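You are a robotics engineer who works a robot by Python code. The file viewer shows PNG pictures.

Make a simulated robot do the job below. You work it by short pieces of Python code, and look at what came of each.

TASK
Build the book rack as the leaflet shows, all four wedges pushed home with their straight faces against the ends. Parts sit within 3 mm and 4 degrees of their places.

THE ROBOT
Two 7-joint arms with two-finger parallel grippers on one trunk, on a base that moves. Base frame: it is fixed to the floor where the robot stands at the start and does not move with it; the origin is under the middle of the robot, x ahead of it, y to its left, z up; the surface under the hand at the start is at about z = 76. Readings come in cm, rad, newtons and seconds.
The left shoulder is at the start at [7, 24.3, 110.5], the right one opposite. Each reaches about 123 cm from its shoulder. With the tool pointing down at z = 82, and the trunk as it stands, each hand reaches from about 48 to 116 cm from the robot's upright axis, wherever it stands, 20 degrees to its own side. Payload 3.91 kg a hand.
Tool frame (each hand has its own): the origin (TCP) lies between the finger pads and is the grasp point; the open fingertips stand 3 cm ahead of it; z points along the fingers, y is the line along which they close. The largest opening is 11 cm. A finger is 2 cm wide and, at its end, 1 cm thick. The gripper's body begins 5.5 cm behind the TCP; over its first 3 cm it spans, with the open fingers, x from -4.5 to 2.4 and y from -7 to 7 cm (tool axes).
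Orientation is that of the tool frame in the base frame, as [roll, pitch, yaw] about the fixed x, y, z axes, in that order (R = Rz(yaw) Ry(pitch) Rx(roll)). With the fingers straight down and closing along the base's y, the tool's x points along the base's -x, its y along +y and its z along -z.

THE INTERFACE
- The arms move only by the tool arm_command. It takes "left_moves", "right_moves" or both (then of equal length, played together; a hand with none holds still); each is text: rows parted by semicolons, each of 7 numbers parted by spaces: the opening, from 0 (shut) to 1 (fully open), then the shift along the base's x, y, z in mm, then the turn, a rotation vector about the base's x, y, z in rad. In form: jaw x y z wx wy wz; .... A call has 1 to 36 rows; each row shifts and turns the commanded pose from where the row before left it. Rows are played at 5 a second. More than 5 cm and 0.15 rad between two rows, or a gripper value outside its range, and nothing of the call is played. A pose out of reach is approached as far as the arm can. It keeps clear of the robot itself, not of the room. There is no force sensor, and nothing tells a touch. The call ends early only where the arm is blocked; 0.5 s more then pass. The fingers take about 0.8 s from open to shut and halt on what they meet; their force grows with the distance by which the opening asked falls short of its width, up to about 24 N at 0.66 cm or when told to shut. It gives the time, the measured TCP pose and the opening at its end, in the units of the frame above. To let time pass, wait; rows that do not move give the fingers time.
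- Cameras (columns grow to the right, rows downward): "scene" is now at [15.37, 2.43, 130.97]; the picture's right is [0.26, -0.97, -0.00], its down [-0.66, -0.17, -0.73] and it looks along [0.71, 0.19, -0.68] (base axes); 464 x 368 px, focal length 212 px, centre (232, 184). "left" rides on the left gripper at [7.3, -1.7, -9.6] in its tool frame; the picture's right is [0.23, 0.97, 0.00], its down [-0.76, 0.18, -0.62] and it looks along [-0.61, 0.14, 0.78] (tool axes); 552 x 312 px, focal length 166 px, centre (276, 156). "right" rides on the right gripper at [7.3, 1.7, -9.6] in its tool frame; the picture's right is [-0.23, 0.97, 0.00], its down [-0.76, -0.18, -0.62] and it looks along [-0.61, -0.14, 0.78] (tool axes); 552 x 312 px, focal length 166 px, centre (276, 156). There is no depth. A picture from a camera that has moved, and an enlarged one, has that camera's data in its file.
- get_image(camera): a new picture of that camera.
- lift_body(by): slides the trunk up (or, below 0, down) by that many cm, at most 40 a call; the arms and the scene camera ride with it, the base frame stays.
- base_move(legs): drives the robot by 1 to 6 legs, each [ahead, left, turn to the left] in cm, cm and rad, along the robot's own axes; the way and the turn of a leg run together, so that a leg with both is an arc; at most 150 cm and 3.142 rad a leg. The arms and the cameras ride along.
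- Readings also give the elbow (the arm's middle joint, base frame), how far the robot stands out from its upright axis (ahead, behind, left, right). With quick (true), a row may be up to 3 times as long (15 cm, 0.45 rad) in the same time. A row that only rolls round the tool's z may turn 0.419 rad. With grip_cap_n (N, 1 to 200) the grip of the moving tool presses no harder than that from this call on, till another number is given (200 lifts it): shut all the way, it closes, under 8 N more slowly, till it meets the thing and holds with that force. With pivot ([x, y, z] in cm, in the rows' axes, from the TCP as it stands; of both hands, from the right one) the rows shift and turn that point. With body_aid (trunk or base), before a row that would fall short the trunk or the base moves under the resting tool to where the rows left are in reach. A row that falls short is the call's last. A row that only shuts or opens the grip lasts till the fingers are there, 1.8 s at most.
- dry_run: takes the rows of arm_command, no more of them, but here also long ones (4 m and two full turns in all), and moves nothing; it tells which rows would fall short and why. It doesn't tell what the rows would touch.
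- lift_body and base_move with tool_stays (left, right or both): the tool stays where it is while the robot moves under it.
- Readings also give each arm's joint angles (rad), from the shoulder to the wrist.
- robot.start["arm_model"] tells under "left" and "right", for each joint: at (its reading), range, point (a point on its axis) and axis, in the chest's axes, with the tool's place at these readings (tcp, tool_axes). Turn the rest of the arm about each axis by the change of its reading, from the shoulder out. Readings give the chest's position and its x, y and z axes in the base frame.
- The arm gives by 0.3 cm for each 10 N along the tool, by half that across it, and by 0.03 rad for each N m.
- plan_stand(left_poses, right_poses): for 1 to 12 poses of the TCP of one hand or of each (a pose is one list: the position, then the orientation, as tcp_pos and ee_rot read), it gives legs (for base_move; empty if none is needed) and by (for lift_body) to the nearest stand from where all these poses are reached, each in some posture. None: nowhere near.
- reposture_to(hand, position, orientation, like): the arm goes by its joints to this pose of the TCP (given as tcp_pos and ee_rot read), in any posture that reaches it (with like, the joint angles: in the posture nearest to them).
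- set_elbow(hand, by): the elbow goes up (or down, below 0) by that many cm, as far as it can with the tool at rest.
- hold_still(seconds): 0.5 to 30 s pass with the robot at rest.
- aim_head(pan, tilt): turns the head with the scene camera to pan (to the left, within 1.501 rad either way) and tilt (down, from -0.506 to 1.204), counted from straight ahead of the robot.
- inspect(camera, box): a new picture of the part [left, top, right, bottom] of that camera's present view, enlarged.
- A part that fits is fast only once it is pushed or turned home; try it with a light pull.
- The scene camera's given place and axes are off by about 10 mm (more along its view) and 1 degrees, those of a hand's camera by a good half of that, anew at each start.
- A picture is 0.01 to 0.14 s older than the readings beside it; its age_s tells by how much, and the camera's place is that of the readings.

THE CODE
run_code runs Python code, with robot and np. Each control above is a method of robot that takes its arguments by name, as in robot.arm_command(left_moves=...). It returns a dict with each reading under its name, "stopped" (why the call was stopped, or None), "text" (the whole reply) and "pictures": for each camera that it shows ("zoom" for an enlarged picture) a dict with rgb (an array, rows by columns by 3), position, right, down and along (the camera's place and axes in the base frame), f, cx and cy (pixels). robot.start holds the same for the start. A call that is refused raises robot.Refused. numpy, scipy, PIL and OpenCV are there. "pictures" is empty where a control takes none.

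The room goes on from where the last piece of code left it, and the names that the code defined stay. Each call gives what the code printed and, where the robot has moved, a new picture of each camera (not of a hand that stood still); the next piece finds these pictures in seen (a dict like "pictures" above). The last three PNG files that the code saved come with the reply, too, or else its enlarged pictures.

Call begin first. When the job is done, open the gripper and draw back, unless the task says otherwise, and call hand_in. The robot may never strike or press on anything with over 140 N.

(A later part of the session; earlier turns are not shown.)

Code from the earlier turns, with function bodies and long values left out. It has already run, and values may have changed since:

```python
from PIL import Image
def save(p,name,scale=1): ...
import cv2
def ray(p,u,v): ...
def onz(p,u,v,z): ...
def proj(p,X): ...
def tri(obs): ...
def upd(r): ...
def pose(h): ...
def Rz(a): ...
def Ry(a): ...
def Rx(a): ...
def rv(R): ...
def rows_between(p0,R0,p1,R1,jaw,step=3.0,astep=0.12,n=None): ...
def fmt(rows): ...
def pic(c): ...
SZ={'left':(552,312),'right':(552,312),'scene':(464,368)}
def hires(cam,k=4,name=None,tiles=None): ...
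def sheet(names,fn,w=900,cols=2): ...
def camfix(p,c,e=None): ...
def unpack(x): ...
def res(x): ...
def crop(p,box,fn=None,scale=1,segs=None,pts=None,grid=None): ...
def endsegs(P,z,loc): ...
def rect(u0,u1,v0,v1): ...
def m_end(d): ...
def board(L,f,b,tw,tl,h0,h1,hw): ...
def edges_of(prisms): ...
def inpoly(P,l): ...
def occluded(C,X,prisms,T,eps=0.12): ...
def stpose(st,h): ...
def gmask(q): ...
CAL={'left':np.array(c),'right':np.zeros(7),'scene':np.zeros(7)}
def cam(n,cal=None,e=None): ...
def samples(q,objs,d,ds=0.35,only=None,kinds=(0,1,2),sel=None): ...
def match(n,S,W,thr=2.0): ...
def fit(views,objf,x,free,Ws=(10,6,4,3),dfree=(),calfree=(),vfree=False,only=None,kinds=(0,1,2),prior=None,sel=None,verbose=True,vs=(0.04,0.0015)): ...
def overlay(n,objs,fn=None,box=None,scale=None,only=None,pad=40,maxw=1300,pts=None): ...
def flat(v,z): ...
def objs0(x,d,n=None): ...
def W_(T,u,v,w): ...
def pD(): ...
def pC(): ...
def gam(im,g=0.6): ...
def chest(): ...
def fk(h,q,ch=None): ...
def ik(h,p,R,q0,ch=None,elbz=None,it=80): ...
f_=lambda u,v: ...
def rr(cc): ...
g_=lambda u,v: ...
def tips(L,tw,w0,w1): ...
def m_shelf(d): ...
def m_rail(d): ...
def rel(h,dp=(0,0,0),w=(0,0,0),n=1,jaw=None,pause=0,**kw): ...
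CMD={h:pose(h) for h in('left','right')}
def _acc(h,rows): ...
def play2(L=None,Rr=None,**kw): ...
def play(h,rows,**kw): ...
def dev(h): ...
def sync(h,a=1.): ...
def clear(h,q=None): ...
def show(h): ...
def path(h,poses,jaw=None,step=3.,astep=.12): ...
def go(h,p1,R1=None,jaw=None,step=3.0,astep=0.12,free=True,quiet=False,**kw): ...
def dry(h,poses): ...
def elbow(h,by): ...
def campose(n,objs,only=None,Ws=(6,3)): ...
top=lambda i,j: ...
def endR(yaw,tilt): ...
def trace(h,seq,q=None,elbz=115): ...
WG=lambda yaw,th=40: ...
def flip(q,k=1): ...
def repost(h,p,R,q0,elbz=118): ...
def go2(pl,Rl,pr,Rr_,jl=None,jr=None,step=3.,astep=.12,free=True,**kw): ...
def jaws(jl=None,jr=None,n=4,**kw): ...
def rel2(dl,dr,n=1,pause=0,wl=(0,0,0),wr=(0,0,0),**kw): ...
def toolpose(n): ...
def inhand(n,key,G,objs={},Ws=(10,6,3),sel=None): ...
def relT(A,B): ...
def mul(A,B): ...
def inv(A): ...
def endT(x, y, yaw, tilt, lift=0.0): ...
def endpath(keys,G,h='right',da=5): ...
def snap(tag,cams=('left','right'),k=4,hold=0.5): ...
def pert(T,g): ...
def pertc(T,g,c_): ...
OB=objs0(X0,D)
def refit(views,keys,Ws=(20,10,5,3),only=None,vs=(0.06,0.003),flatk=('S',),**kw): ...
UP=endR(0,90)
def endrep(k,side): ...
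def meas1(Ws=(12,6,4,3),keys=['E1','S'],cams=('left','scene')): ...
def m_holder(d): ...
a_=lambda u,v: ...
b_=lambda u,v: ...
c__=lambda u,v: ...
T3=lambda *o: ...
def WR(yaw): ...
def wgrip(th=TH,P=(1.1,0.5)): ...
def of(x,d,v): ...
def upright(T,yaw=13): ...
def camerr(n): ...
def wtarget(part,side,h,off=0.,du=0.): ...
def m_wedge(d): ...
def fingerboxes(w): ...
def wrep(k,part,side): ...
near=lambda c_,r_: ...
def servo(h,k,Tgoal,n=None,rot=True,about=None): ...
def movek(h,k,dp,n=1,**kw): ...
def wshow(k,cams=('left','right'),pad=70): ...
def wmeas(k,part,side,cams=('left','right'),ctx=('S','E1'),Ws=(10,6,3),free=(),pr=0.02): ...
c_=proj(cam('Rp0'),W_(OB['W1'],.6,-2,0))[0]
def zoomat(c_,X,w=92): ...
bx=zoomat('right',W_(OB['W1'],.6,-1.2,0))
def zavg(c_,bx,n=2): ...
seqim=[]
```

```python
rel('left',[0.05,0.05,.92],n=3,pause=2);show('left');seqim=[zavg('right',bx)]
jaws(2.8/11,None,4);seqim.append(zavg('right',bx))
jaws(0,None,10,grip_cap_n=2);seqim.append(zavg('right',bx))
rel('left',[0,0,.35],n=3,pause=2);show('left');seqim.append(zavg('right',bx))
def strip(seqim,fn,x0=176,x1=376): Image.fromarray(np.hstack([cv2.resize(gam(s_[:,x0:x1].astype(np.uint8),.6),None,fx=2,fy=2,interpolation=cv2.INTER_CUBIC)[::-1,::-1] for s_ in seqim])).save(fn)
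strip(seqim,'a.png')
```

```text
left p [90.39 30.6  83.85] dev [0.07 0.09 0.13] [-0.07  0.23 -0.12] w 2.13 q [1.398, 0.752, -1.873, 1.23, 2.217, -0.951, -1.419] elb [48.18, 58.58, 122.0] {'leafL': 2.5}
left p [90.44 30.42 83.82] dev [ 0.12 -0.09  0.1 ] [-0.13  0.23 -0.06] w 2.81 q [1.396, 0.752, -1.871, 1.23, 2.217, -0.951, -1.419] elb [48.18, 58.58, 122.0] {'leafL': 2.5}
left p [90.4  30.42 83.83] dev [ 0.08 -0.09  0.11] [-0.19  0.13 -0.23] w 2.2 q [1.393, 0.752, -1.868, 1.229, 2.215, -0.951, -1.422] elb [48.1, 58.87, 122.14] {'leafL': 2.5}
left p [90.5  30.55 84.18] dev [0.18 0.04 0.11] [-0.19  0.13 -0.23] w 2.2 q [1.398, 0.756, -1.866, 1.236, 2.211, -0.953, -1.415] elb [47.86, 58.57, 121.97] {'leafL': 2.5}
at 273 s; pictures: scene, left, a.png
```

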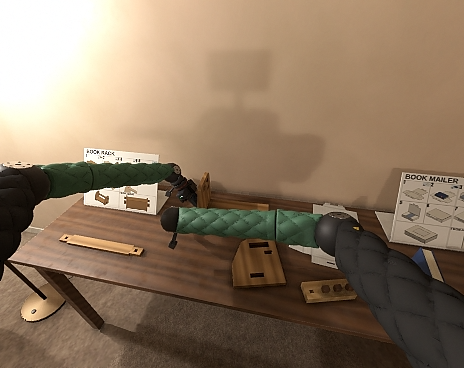

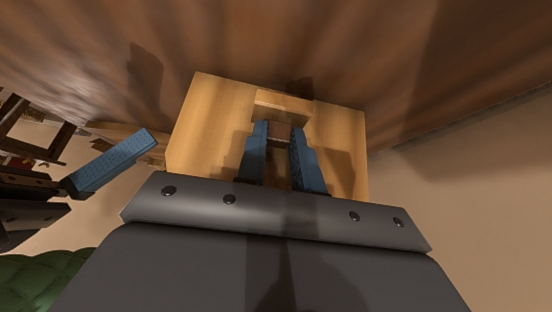

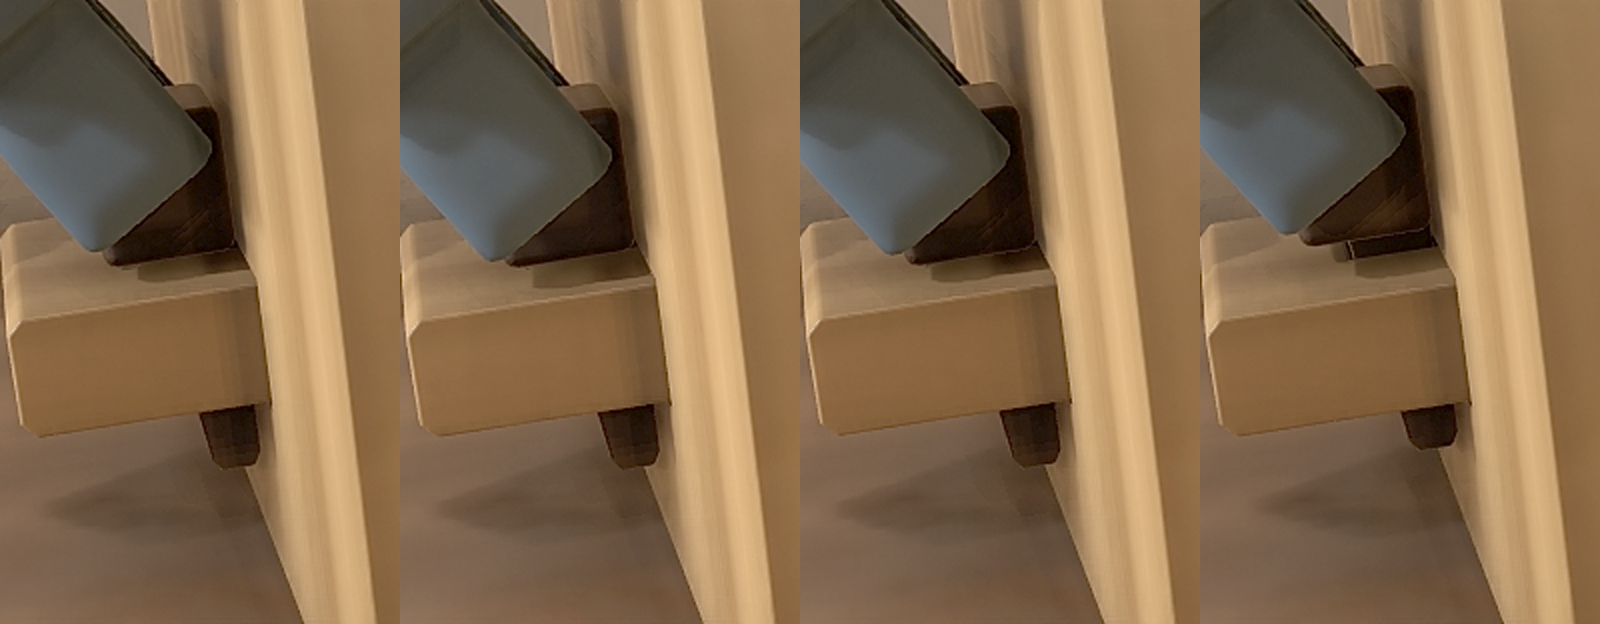

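```python
jaws(0,None,4,grip_cap_n=200)
rel('left',[0,0,-.35],n=2,pause=1);rel('left',[0,0,-.6],n=3,pause=4);show('left')
rel('left',[0,0,.5],n=2,pause=1);jaws(3.6/11,None,4)
rel('left',-CMD['left'][1][:,2]*5,n=4);go('left',[76,50,106],WG(-90,10))
# low side view with the right camera
ps=([73,29.5,82.3],WG(5,62))
if dry('right',[ps]): go('right',*ps,step=1.5,astep=.08)
snap('b',('right',),k=6)
refit(['Rb'],['S','E1'],Ws=(10,6,3),only=['S','E1'],verbose=False);print(cam('Rb')['position'])
c_=proj(cam('Rb'),W_(OB['W1'],.6,-.6,0))[0]
Image.fromarray(gam(crop(cam('Rb'),[*(c_-[160,140]),*(c_+[160,140])],None,4),.7)[::-1,::-1]).save('a.png')
```

```text
left p [90.36 30.62 84.13] dev [0.04 0.11 0.06] [-0.25  0.13 -0.  ] w 2.12 q [1.396, 0.756, -1.864, 1.232, 2.215, -0.956, -1.419] elb [47.86, 58.48, 122.13] {'leafL': 2.4}
left p [90.42 30.59 83.77] dev [0.1  0.08 0.65] [-0.65  0.14 -0.29] w 2.12 q [1.396, 0.749, -1.876, 1.218, 2.239, -0.953, -1.442] elb [48.2, 58.37, 122.0] {'leafL': 2.3}
left p [90.46 30.51 83.62] dev [ 0.14 -0.    0.  ] [ 0.04 -0.06 -0.11] w 3.57 q [1.4, 0.75, -1.881, 1.229, 2.224, -0.946, -1.428] elb [48.13, 58.55, 122.08] {'leafL': 2.4}
left p [ 76.08  50.02 106.05] dev [0.08 0.02 0.05] [-0.14 -0.15 -0.19] w 3.57 q [1.876, 1.175, -2.056, 1.714, 1.81, -1.267, -1.114] elb [30.18, 72.76, 135.93] {}
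every row is in reach
right p [72.93 29.61 82.43] dev [-0.07  0.11  0.13] [ 0.06 -0.16  0.1 ] w 11.0 q [1.119, -0.007, -1.833, 1.513, 0.005, -1.436, 1.798] elb [55.05, -20.44, 106.13] {}
S moved [-0.07  0.23] [0.49]
E1 moved [0.04 0.2  0.02] [-0.06  0.15 -0.28]
[61.42 30.18 80.39]
at 284 s; pictures: scene, right, left, a.png
```

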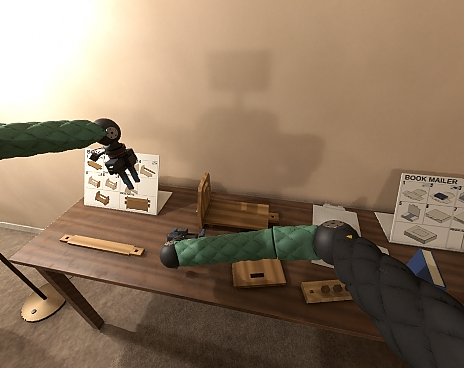

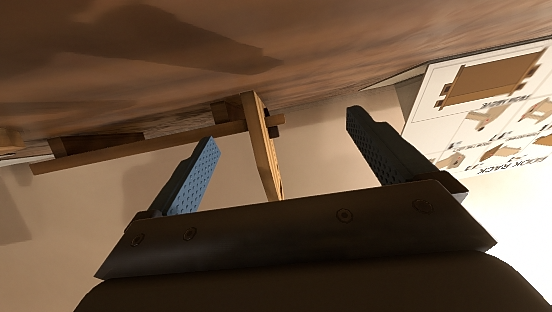

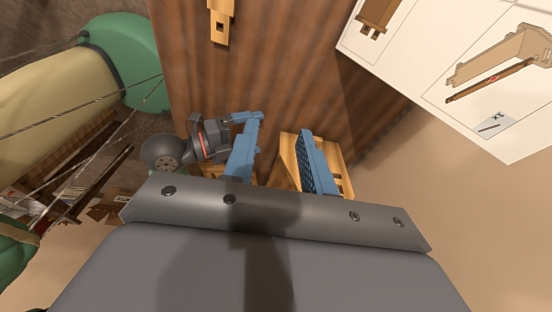

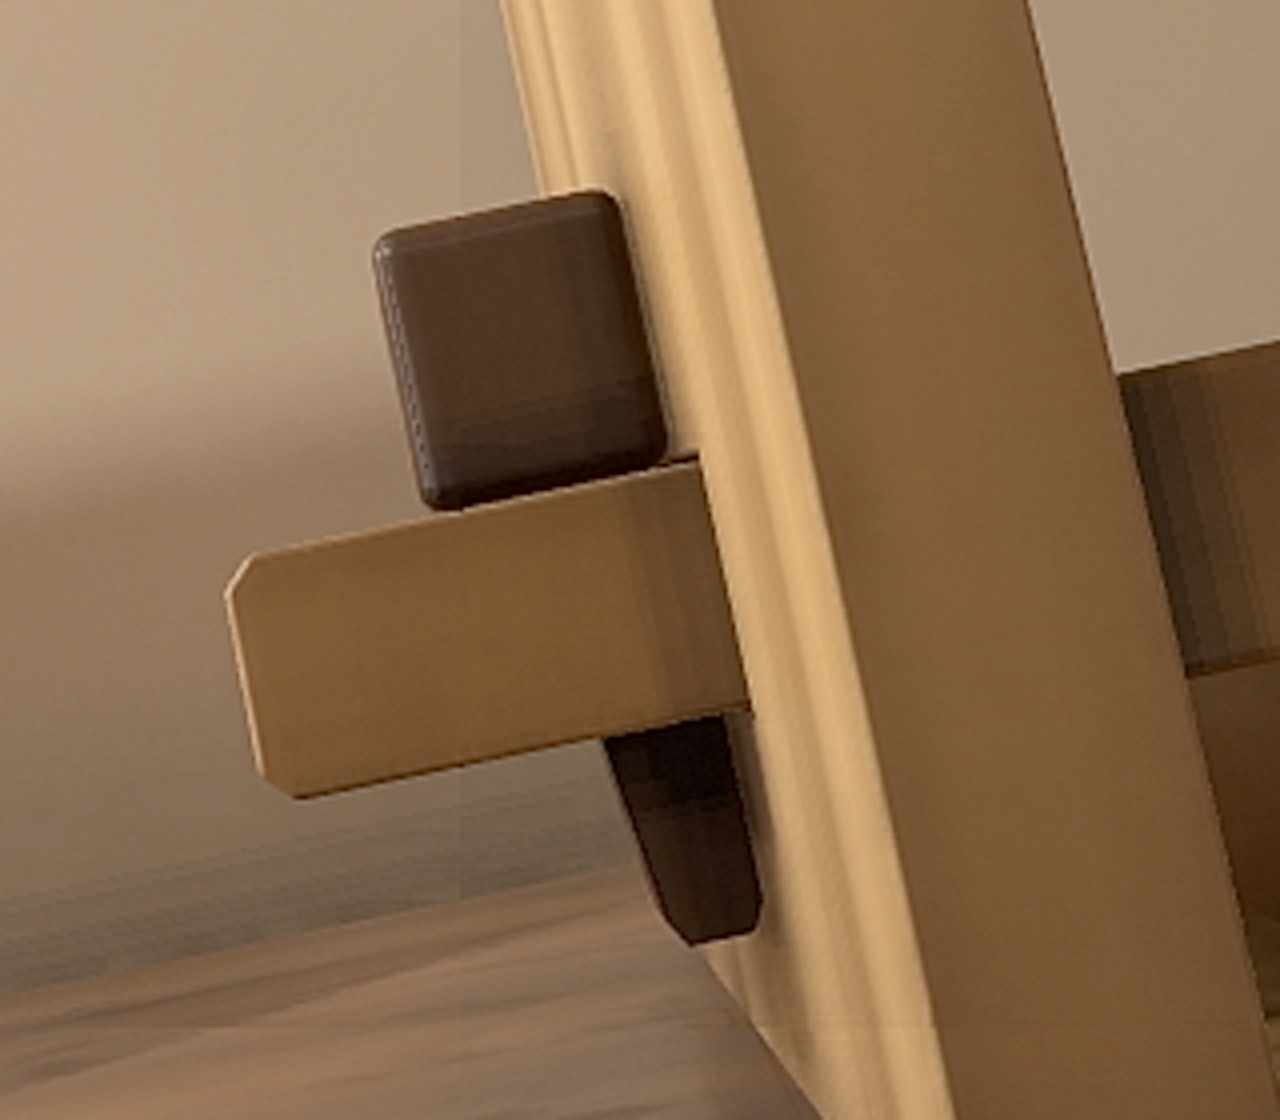

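```python
go('right',[68,22,98],WG(15,40));go('right',[68,6,100],WG(25,40))
TR=OB['R'];Rg=TR[1]@WG(-90,40);pg=W_(TR,0,-6,0.02)-2.9*Rg[:,2];print(pg)
seq=[(pg+[0,0,16],Rg),(pg+[0,0,4],Rg)]
trace('left',seq+[(pg,Rg)],elbz=120)
if dry('left',seq+[(pg,Rg)]):
    play('left',path('left',seq,jaw=6.6/11));show('left');sync('left',.3)
vs_=snap('c',('left','right','scene'))
refit(vs_,['S','E1','R'],Ws=(10,6,3),only=['S','E1','E2','R'],flatk=('S','R'));endrep('E1',1);print(camerr('Lc'))
overlay('Lc',OB,'a.png',only=['R']);
```

```text
right p [67.9  21.92 98.  ] dev [-0.1  -0.08  0.  ] [0.12 0.16 0.01] w 11.0 q [1.29, 0.206, -1.632, 1.904, 0.569, -1.473, 1.492] elb [58.43, -31.65, 115.39] {}
right p [ 67.81   6.18 100.19] dev [-0.19  0.18  0.19] [ 0.01  0.14 -0.16] w 11.0 q [1.337, 0.546, -1.644, 2.133, 0.623, -1.269, 1.293] elb [53.92, -48.79, 118.92] {}
[65.21 62.93 79.05]
[65.21 62.93 95.05] [ 0.58  1.36 -0.78  1.53  2.1  -1.39 -1.66] 0.0 [ 16.93  76.79 120.  ] {}
[65.21 62.93 83.05] [ 0.89  1.31 -1.34  1.4   2.23 -1.2  -1.85] 0.0 [ 21.1   75.82 120.  ] {}
[65.21 62.93 79.05] [ 1.    1.27 -1.55  1.35  2.3  -1.14 -1.93] 0.0 [ 23.33  75.16 120.  ] {}
every row is in reach
left p [65.53 63.09 82.97] dev [ 0.32  0.16 -0.08] [-0.05 -0.02  0.02] w 6.63 q [1.417, 1.306, -2.026, 1.421, 2.433, -1.082, -1.958] elb [24.1, 75.66, 126.45] {}
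{'Lc/E1': (30, 0.14), 'Lc/E2': (338, 0.36), 'Lc/S': (108, 0.43), 'Lc/R': (87, 0.21), 'Rc/E1': (326, 0.18), 'Rc/E2': (74, 0.18), 'Rc/S': (226, 0.46), 'Rc/R': (6, 0.51), 'Sc/E1': (313, 0.15), 'Sc/E2': (296, 0.13), 'Sc/S': (80, 0.22), 'Sc/R': (164, 0.25)}
S moved [ 0.02 -0.14] [-0.57]
E1 moved [-0.15 -0.1   0.09] [-0.02  0.11 -0.23]
R moved [-0.03 -0.03] [0.03]
E1 slot centre at inner face: du -0.104  gap to shoulder -0.007 dz 0.061 rot [0.02 0.06 0.07]
(array([ 0.14,  0.04, -0.21]), array([ 0.1 , -0.09,  0.02]))
at 291 s; pictures: scene, right, left, a.png
```

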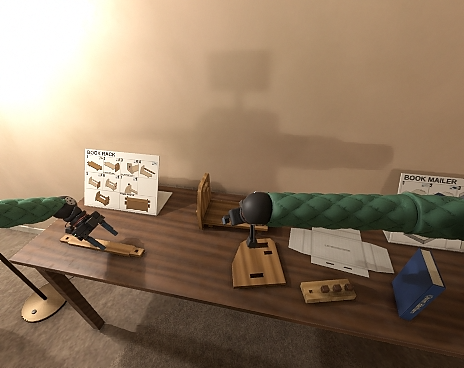

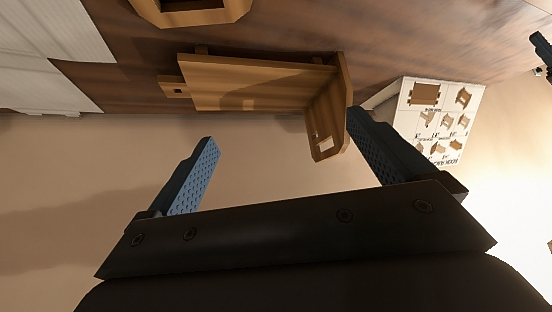

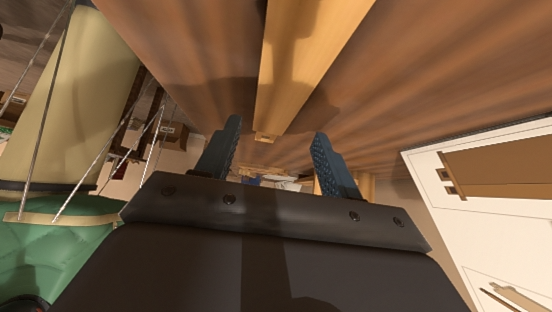

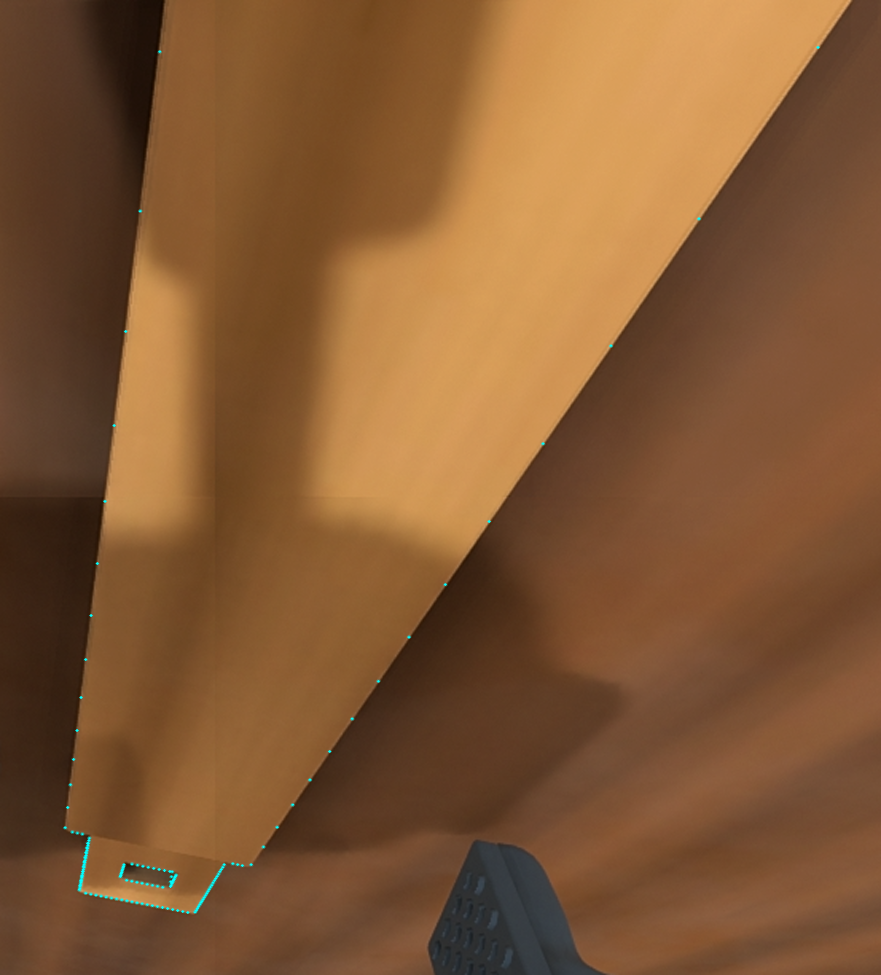

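```python
TR=OB['R'];pg=W_(TR,0,-6,0.02)-2.9*Rg[:,2]
go('left',pg+[-.1,0,.15],Rg,step=1)
jaws(0,None,6,grip_cap_n=200)
snap('c',('left',));GR=inhand('Lc','R',relT(pose('left'),TR),Ws=(16,8,4,3))
rel('left',[0,0,3],n=6,pause=2);show('left')
snap('d',('left',));GR2=inhand('Ld','R',GR,Ws=(16,8,4,3))
upd(robot.hold_still(seconds=10))
snap('e',('left',));GR3=inhand('Le','R',GR2,Ws=(16,8,4,3))
overlay('Le',{'R':mul(pose('left'),GR3)},'a.png',box=[850,300,1400,760]);
```

```text
left p [65.21 62.96 79.32] dev [0.13 0.06 0.12] [ 0.01 -0.03 -0.04] w 6.63 q [1.391, 1.272, -2.07, 1.384, 2.482, -1.044, -2.018] elb [25.33, 74.87, 125.58] {}
left p [65.2  62.99 79.34] dev [0.08 0.08 0.1 ] [-0.11  0.08  0.01] w 4.31 q [1.389, 1.271, -2.066, 1.381, 2.484, -1.049, -2.019] elb [25.65, 75.06, 125.2] {}
{'Lc/R': (76, 0.13)}
shift (own axes) [ 0.02  0.08 -0.02] [ 0.08  0.17 -0.09]
left p [65.07 63.03 82.33] dev [-0.05  0.12  0.09] [-0.22  0.05  0.04] w 4.31 q [1.422, 1.306, -2.044, 1.422, 2.445, -1.077, -1.967] elb [24.04, 75.72, 126.27] {}
{'Ld/R': (83, 0.13)}
shift (own axes) [ 0.11  0.19 -0.03] [-0.05 -0.11 -0.15]
{'Le/R': (84, 0.12)}
shift (own axes) [ 0.01 -0.03 -0.01] [-0.02  0.01  0.02]
at 308 s; pictures: scene, left, a.png
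```

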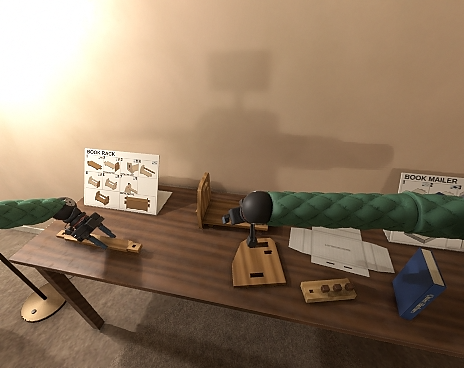

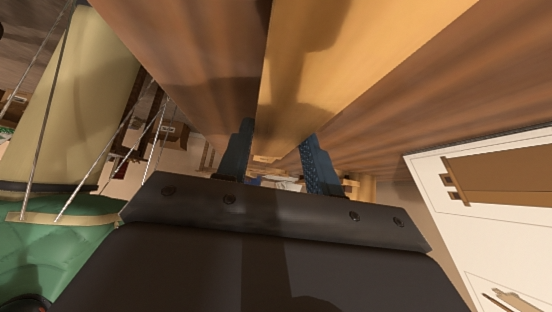

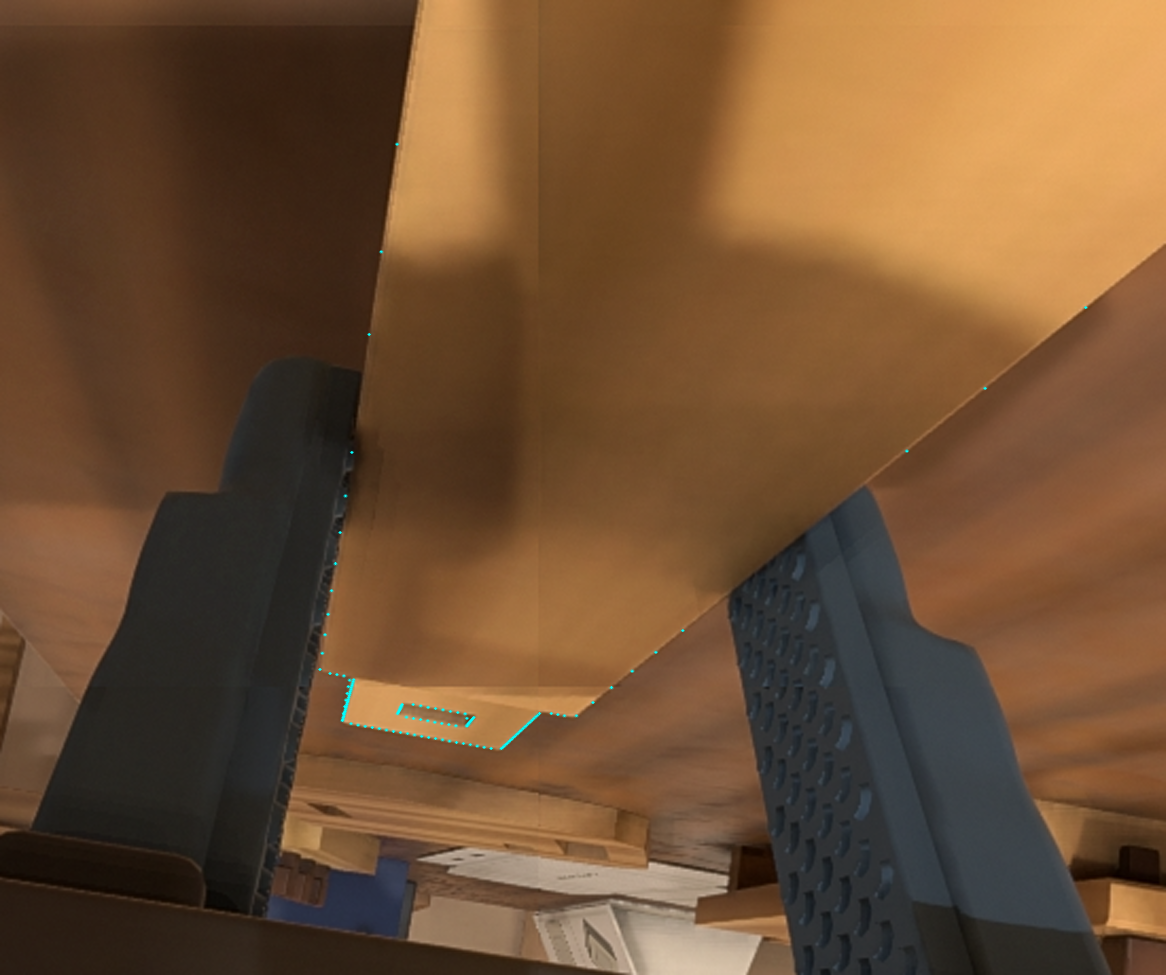

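```python
GR=GR3
go('right',[64,-6,100],WG(25,40))
RS=OB['S'][1]
def railT(back,dz=0.,du=0.): return mul(OB['S'],(np.array([6.2+du,-back,13.2+dz]),np.eye(3)))
keys=[(np.array([67,63,102.]),RS),(np.array([77,28,103.]),RS),(np.array([96.3,18,103.]),RS),railT(7.8,13.8),railT(7.8)]
seq=[mul(k,inv(GR)) for k in keys]
trace('left',seq+[mul(railT(0),inv(GR))],elbz=125)
if dry('left',seq):
    play('left',path('left',seq[:4]));show('left');sync('left',.3)
    go('left',*seq[4],step=2)
save(robot.get_image(camera='scene')['pictures']['scene'],'a.png',2)
```

```text
right p [ 64.11  -6.05 100.07] dev [ 0.11 -0.05  0.07] [-0.08  0.23 -0.25] w 11.0 q [1.312, 0.806, -1.658, 2.297, 0.593, -1.194, 1.236] elb [45.61, -61.1, 120.25] {}
[ 66.86  58.72 104.6 ] [ 0.92  1.41 -1.04  1.64  2.16 -1.36 -1.49] 0.0 [ 17.67  77.58 125.  ] {}
[ 76.86  23.72 105.6 ] [ 1.39  1.   -1.53  1.77  2.02 -1.03 -0.98] 0.0 [ 38.96  68.2  125.  ] {}
[ 96.16  13.72 105.6 ] [ 1.45  0.59 -1.56  1.21  2.12 -1.11 -1.13] 0.0 [ 53.67  51.85 125.  ] {}
[ 96.15  -0.92 105.62] [ 1.46  0.41 -1.58  1.17  2.07 -1.03 -1.  ] 0.0 [ 57.79  43.02 125.  ] {}
[96.15 -0.92 91.82] [ 1.48  0.33 -1.95  1.06  2.43 -0.82 -1.27] 0.0 [ 59.03  39.14 125.  ] {}
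[96.23  6.88 91.82] [ 1.48  0.43 -1.93  1.1   2.43 -0.86 -1.33] 0.0 [ 57.3   44.35 125.  ] {}
every row is in reach
left p [ 96.11  -1.09 105.78] dev [-0.04 -0.17  0.16] [ 0.19  0.07 -0.09] w 4.31 q [1.599, 0.422, -1.827, 1.223, 2.29, -0.909, -1.07] elb [57.67, 43.27, 132.09] {'wall': 7.7}
left p [96.25 -0.61 91.8 ] dev [ 0.1   0.31 -0.02] [ 0.19  0.16 -0.22] w 4.31 q [1.443, 0.386, -1.822, 1.126, 2.264, -0.85, -1.182] elb [57.94, 40.91, 123.29] {'wall': 7.6}
at 321 s; pictures: scene, right, left, a.png
```

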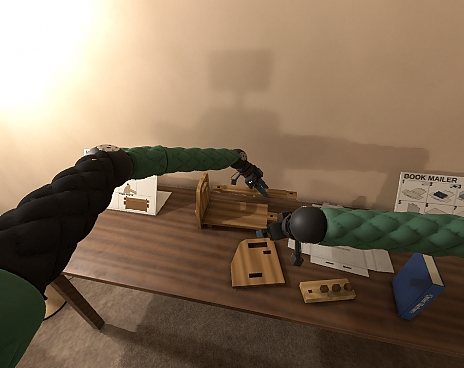

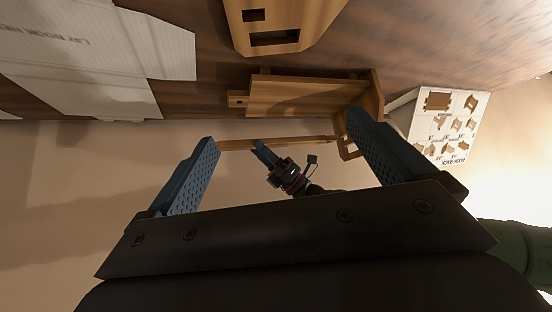

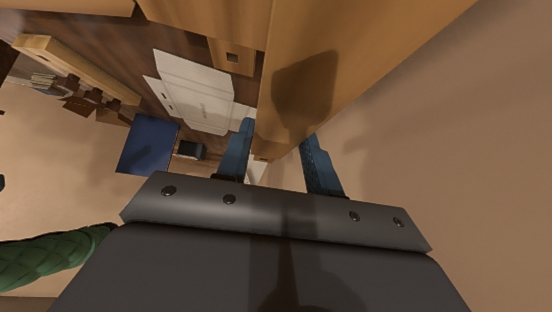

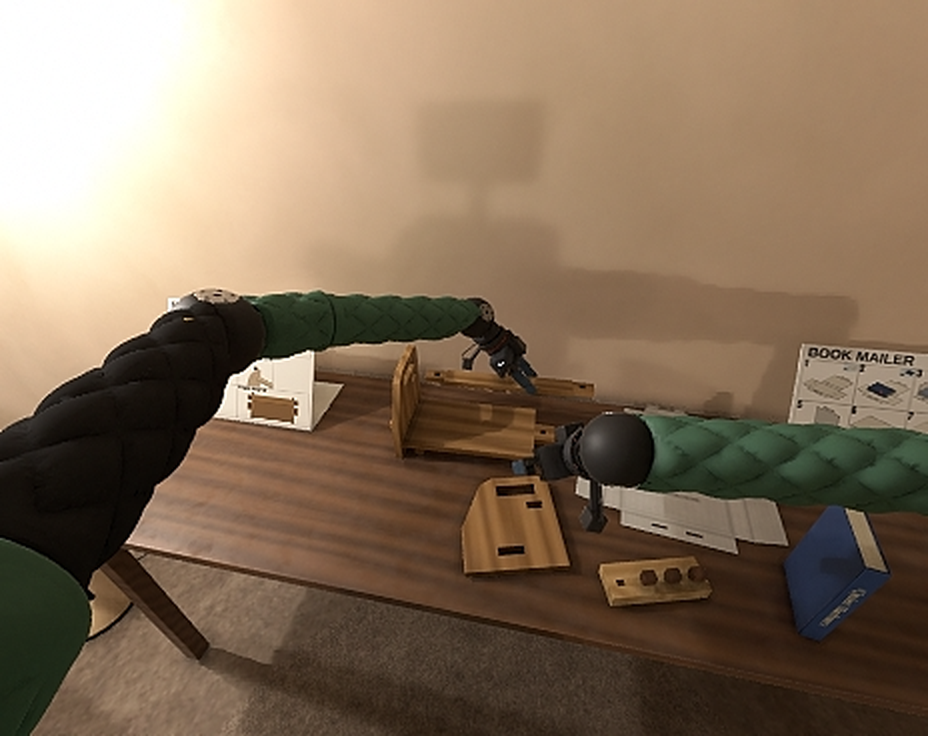

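```python
ps=([82,13,92],WG(45,45))
trace('right',[ps],elbz=118)
if dry('right',[ps]): go('right',*ps,step=2.5)
def railrep(side,ek):
    T=relT(OB[ek],OB['R']);tip=W_(T,0,side*19.8,0)
    Rr_=UP@T[1]
    print('rail tip vs slot in %s: du %.3f dz %.3f gap to inner face %.3f'%(ek,tip[0]-6.2,tip[1]-13.2,side*tip[2]-.8),'rot',np.degrees(rv(Rr_)))
    return np.array([tip[0]-6.2,side*tip[2]-.8,tip[1]-13.2])
OB['R']=mul(pose('left'),GR)
vs_=snap('c',('left','right','scene'),k=4)
refit(vs_,['S','E1','R'],Ws=(12,6,3),only=['S','E1','E2','R']);endrep('E1',1);e=railrep(1,'E1')
def around(n,X,fn=None,r=(200,150),scale=3,g=.7,rot=True):
    c_=proj(cam(n),X)[0];im=gam(overlay(n,OB,None,box=[*(c_-r),*(c_+r)],scale=scale),g)
    if rot: im=im[::-1,::-1]
    if fn: Image.fromarray(im).save(fn)
    return im
around('Rc',W_(OB['E1'],6.2,13.2,2),'a.png');
```

```text
[82 13 92] [ 1.34  0.41 -1.74  1.68  0.74 -0.71  0.86] 0.0 [ 56.9  -42.35 118.  ] {}
every row is in reach
right p [81.98 13.03 91.96] dev [-0.02  0.03 -0.04] [ 0.02 -0.11  0.12] w 11.0 q [1.318, 0.422, -1.71, 1.71, 0.712, -0.744, 0.853] elb [55.93, -42.97, 117.31] {}
{'Lc/E2': (35, 0.16), 'Lc/S': (87, 0.33), 'Lc/R': (76, 0.32), 'Rc/E1': (288, 0.24), 'Rc/S': (78, 0.38), 'Rc/R': (117, 0.25), 'Sc/E1': (310, 0.15), 'Sc/E2': (380, 0.15), 'Sc/S': (182, 0.21), 'Sc/R': (129, 0.38)}
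S moved [-0.01 -0.04] [-0.09]
E1 moved [ 0.04 -0.03 -0.05] [ 0.01  0.02 -0.06]
R moved [-0.09 -0.26  0.2 ] [-0.07  0.02  0.07]
E1 slot centre at inner face: du -0.071  gap to shoulder -0.001 dz 0.011 rot [0.04 0.07 0.11]
rail tip vs slot in E1: du 0.012 dz 0.117 gap to inner face 2.853 rot [-0.04  0.07 -0.01]
at 325 s; pictures: scene, right, a.png
```

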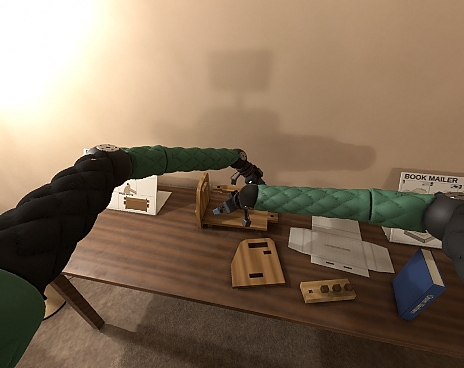

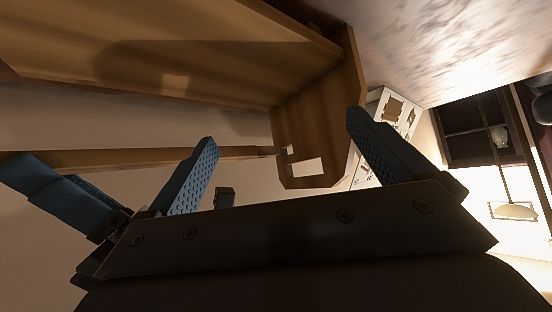

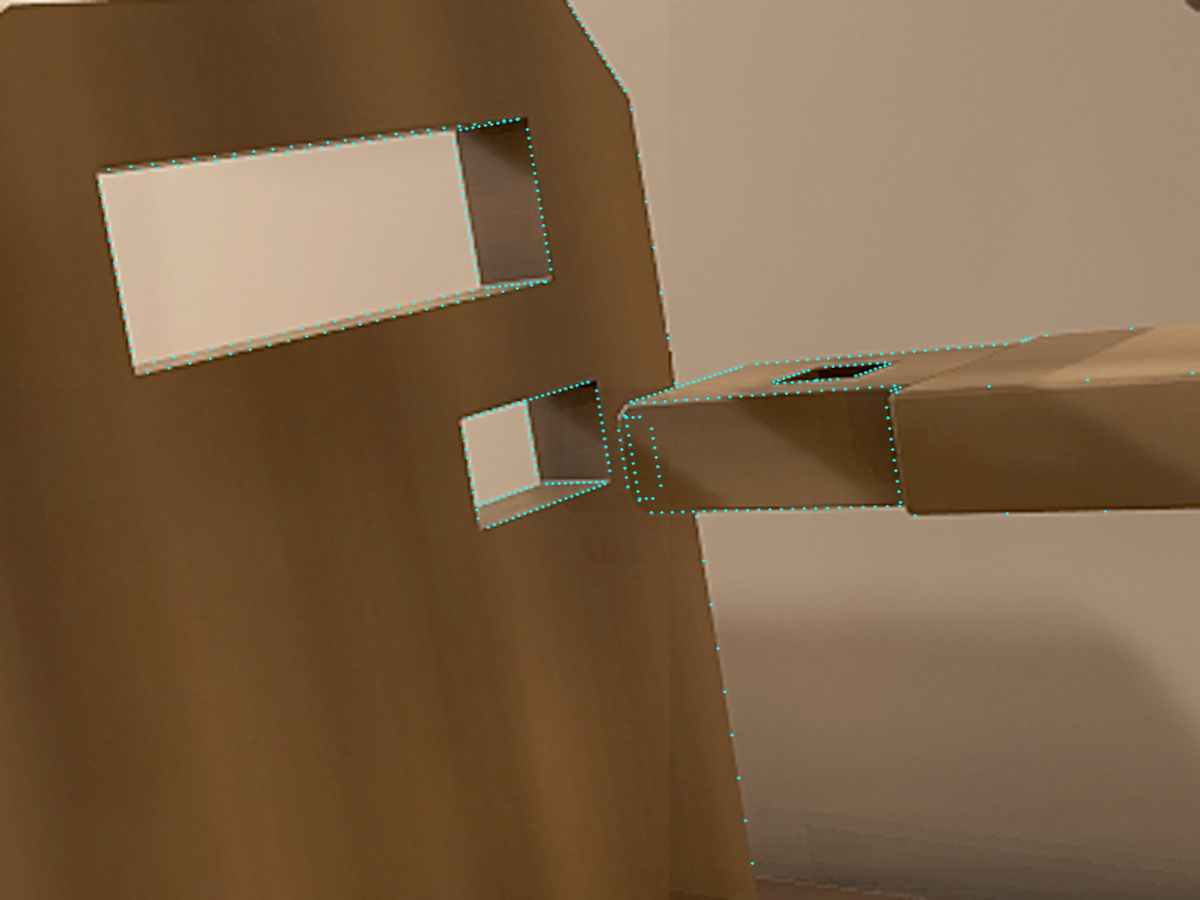

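```python
def rmeas(free=['R','E1','S'],Ws=(10,5,3),side=1,ek='E1'):
    vs_=snap('c',('left','right','scene'),k=4)
    refit(vs_,free,Ws=Ws,only=['S','E1','E2','R'],verbose=False);return railrep(side,ek)
movek('left','R',[0,2.6,-.08],n=8);e=rmeas()
for i in range(4):
    if abs(e[0])<0.035 and abs(e[2])<0.12: break
    movek('left','R',[-e[0]*.8,min(e[1]-.15,.1),-e[2]*.8]);e=rmeas()
around('Rc',W_(OB['E1'],6.2,13.2,1.5),'a.png',r=(120,90),scale=5);
```

```text
left p [95.98  1.97 91.63] dev [-0.2  0.2 -0.1] [-0.1   0.02 -0.02] w 4.31 q [1.443, 0.422, -1.819, 1.145, 2.267, -0.857, -1.199] elb [57.14, 43.13, 123.23] {'wall': 7.7}
R moved [ 0.1  -0.03  0.06] [-0.    0.05  0.03]
E1 moved [-0.02  0.02  0.01] [0.02 0.   0.02]
S moved [-0.01  0.02] [-0.01]
rail tip vs slot in E1: du -0.126 dz 0.034 gap to inner face 0.354 rot [-0.06  0.11 -0.  ]
left p [96.18  2.03 91.75] dev [-0.1   0.16  0.05] [-0.1   0.02 -0.02] w 4.31 q [1.442, 0.421, -1.817, 1.14, 2.267, -0.862, -1.203] elb [57.32, 43.06, 123.16] {'wall': 7.5}
R moved [ 0.19 -0.1  -0.03] [-0.03 -0.04 -0.06]
E1 moved [ 0.02 -0.01 -0.01] [-0.   -0.01 -0.02]
S moved [ 0.01 -0.01] [-0.01]
rail tip vs slot in E1: du 0.018 dz -0.006 gap to inner face 0.240 rot [-0.09  0.08 -0.05]
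at 329 s; pictures: scene, left, a.png
```

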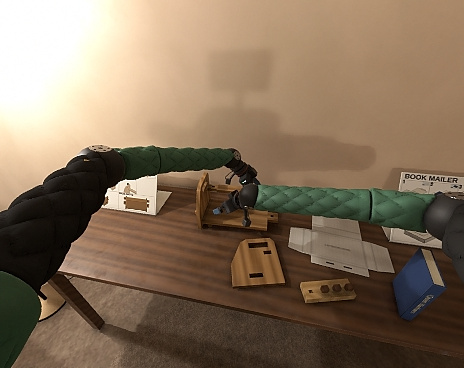

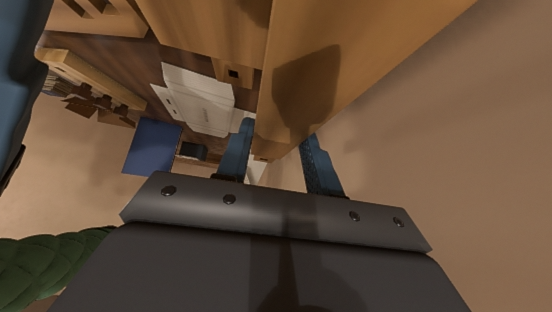

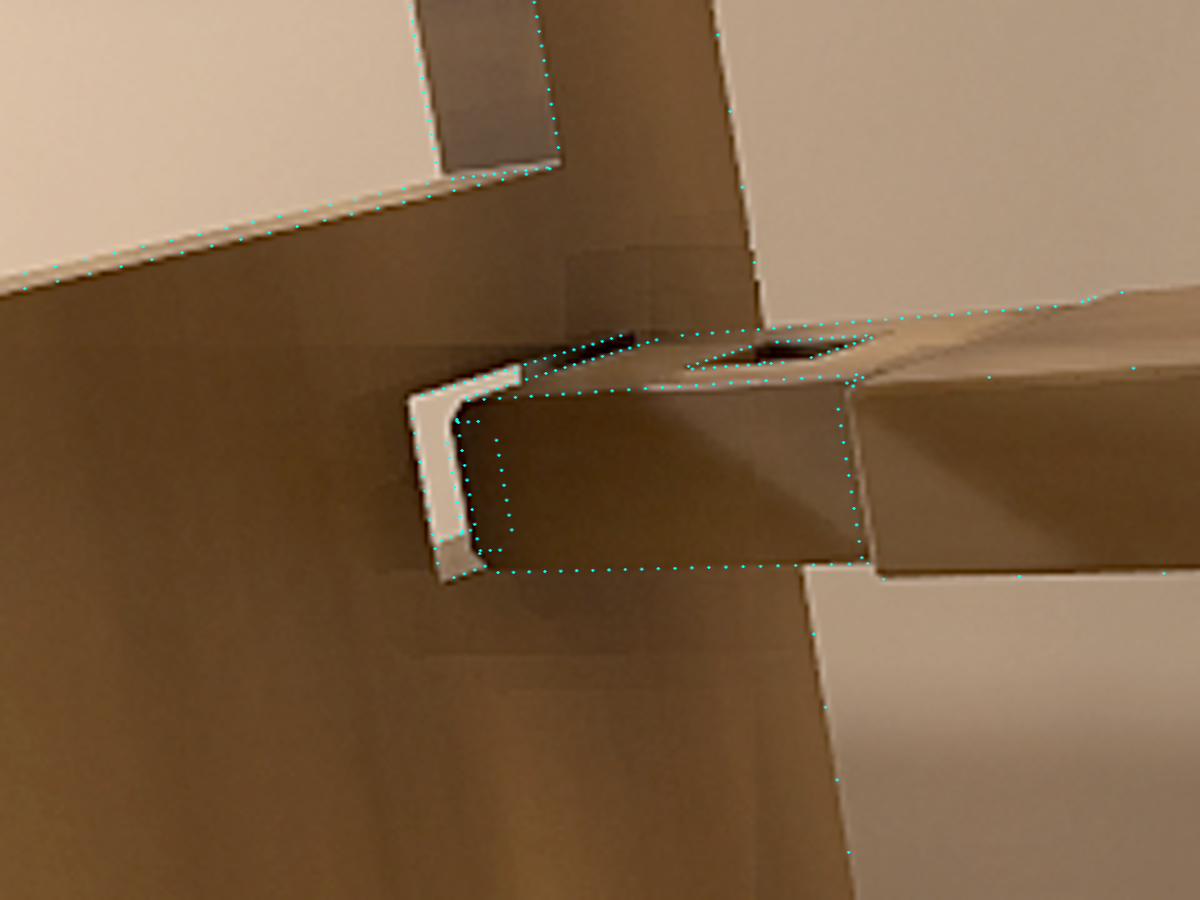

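```python
movek('left','R',[0,.35,0],n=2);e=rmeas()
movek('left','R',[0,.3,0],n=2);e=rmeas();endrep('E1',1)
around('Rc',W_(OB['E1'],6.2,13.2,1.5),'a.png',r=(120,90),scale=5);
```

```text
left p [96.07  2.29 91.58] dev [-0.21  0.07 -0.12] [-0.1   0.02 -0.02] w 4.31 q [1.44, 0.426, -1.815, 1.143, 2.264, -0.862, -1.204] elb [57.49, 43.57, 123.02] {'wall': 7.6}
R moved [0.04 0.07 0.07] [-0.03  0.05 -0.02]
E1 moved [ 0.01  0.   -0.02] [-0.04  0.02 -0.03]
S moved [-0.  0.] [0.]
rail tip vs slot in E1: du -0.051 dz -0.103 gap to inner face -0.102 rot [-0.08  0.11 -0.04]
left p [96.1   2.51 91.83] dev [-0.18 -0.01  0.13] [-0.1   0.02 -0.02] w 4.31 q [1.44, 0.429, -1.813, 1.145, 2.264, -0.864, -1.204] elb [57.2, 43.31, 122.84] {'wall': 7.6}
R moved [-0.03 -0.05 -0.16] [ 0.03 -0.08  0.04]
E1 moved [-0.02 -0.    0.01] [ 0.04 -0.04  0.05]
S moved [-0.01 -0.  ] [0.02]
rail tip vs slot in E1: du -0.038 dz -0.036 gap to inner face -0.266 rot [-0.1   0.07 -0.05]
E1 slot centre at inner face: du -0.072  gap to shoulder -0.000 dz 0.015 rot [0.06 0.05 0.12]
at 332 s; pictures: scene, left, a.png
```

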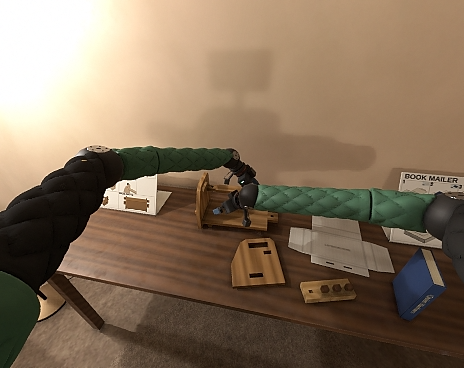

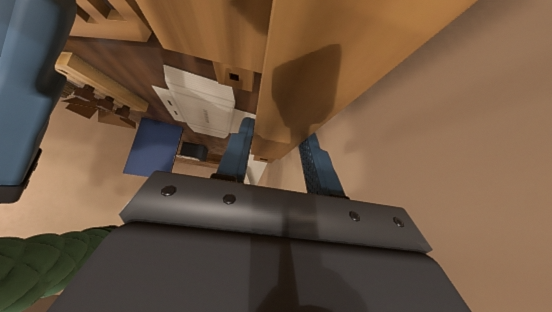

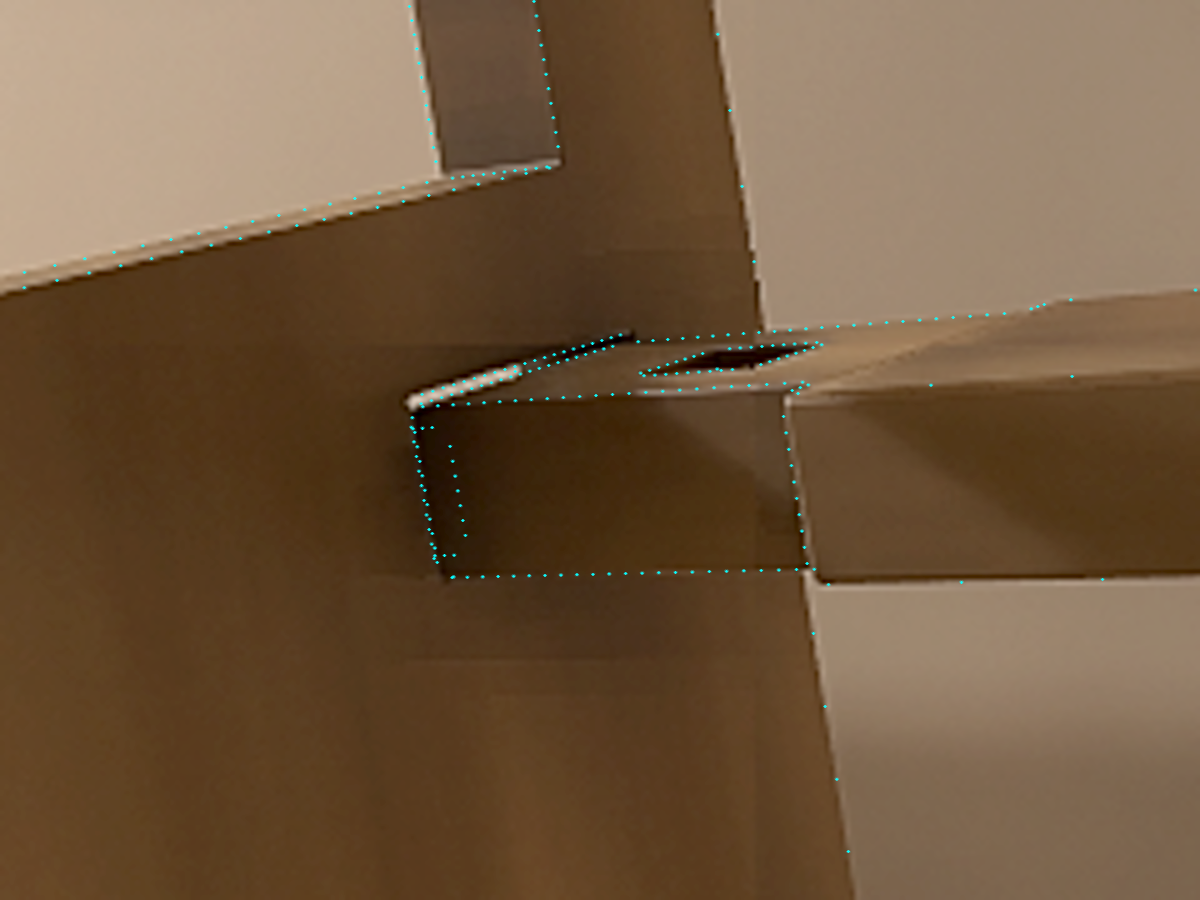

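```python
rel('right',[-2.5,0,0],n=2)
movek('left','R',[0.03,1.5,.04],n=6);e=rmeas();endrep('E1',1)
movek('left','R',[0,4.8+e[1]-.4,0],n=10);e=rmeas();endrep('E1',1)
movek('left','R',[0,4.8+e[1],0],n=2);e=rmeas();endrep('E1',1);print(OB['S'][0],OB['R'][0])
around('Rc',W_(OB['E1'],6.2,13.2,1.5),'a.png',r=(160,120),scale=4);
```

```text
left p [96.24  4.12 91.75] dev [-0.07  0.1   0.01] [-0.04 -0.02  0.07] w 4.31 q [1.442, 0.447, -1.815, 1.147, 2.272, -0.873, -1.222] elb [56.59, 44.53, 122.91] {'wall': 7.5}
R moved [0.   0.03 0.09] [-0.18  0.02 -0.07]
E1 moved [-0.01  0.02 -0.01] [-0.07  0.03 -0.02]
S moved [-0.01 -0.01] [0.07]
rail tip vs slot in E1: du 0.084 dz -0.042 gap to inner face -1.907 rot [-0.15  0.02 -0.01]
E1 slot centre at inner face: du -0.058  gap to shoulder 0.018 dz 0.001 rot [-0.01  0.08  0.03]
left p [96.21  6.52 91.71] dev [-0.1   0.   -0.03] [ 0.02  0.02 -0.02] w 4.31 q [1.438, 0.478, -1.808, 1.154, 2.274, -0.888, -1.243] elb [56.23, 46.04, 123.16] {'wall': 7.5}
R moved [-0.02  0.09  0.  ] [ 0.03 -0.1   0.06]
E1 moved [-0.01 -0.01  0.01] [ 0.02 -0.01  0.04]
S moved [-0.01  0.  ] [-0.02]
rail tip vs slot in E1: du 0.048 dz -0.057 gap to inner face -4.408 rot [-0.07 -0.03 -0.09]
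E1 slot centre at inner face: du -0.064  gap to shoulder 0.013 dz 0.010 rot [0.01 0.07 0.09]
left p [96.2   7.09 91.63] dev [-0.11  0.18 -0.11] [ 0.02  0.02 -0.02] w 4.31 q [1.445, 0.483, -1.82, 1.155, 2.288, -0.887, -1.253] elb [56.23, 45.93, 123.16] {'wall': 7.5}
R moved [ 0.02 -0.12  0.12] [-0.09  0.09  0.06]
E1 moved [ 0.01  0.03 -0.01] [-0.14  0.03  0.  ]
S moved [ 0.   -0.01] [0.02]
rail tip vs slot in E1: du 0.026 dz -0.010 gap to inner face -4.820 rot [-0.02  0.04 -0.03]
E1 slot centre at inner face: du -0.058  gap to shoulder 0.030 dz -0.000 rot [-0.13  0.09  0.07]
[90.13 11.18 76.02] [96.32 11.2  89.24]
at 339 s; pictures: scene, right, left, a.png
```

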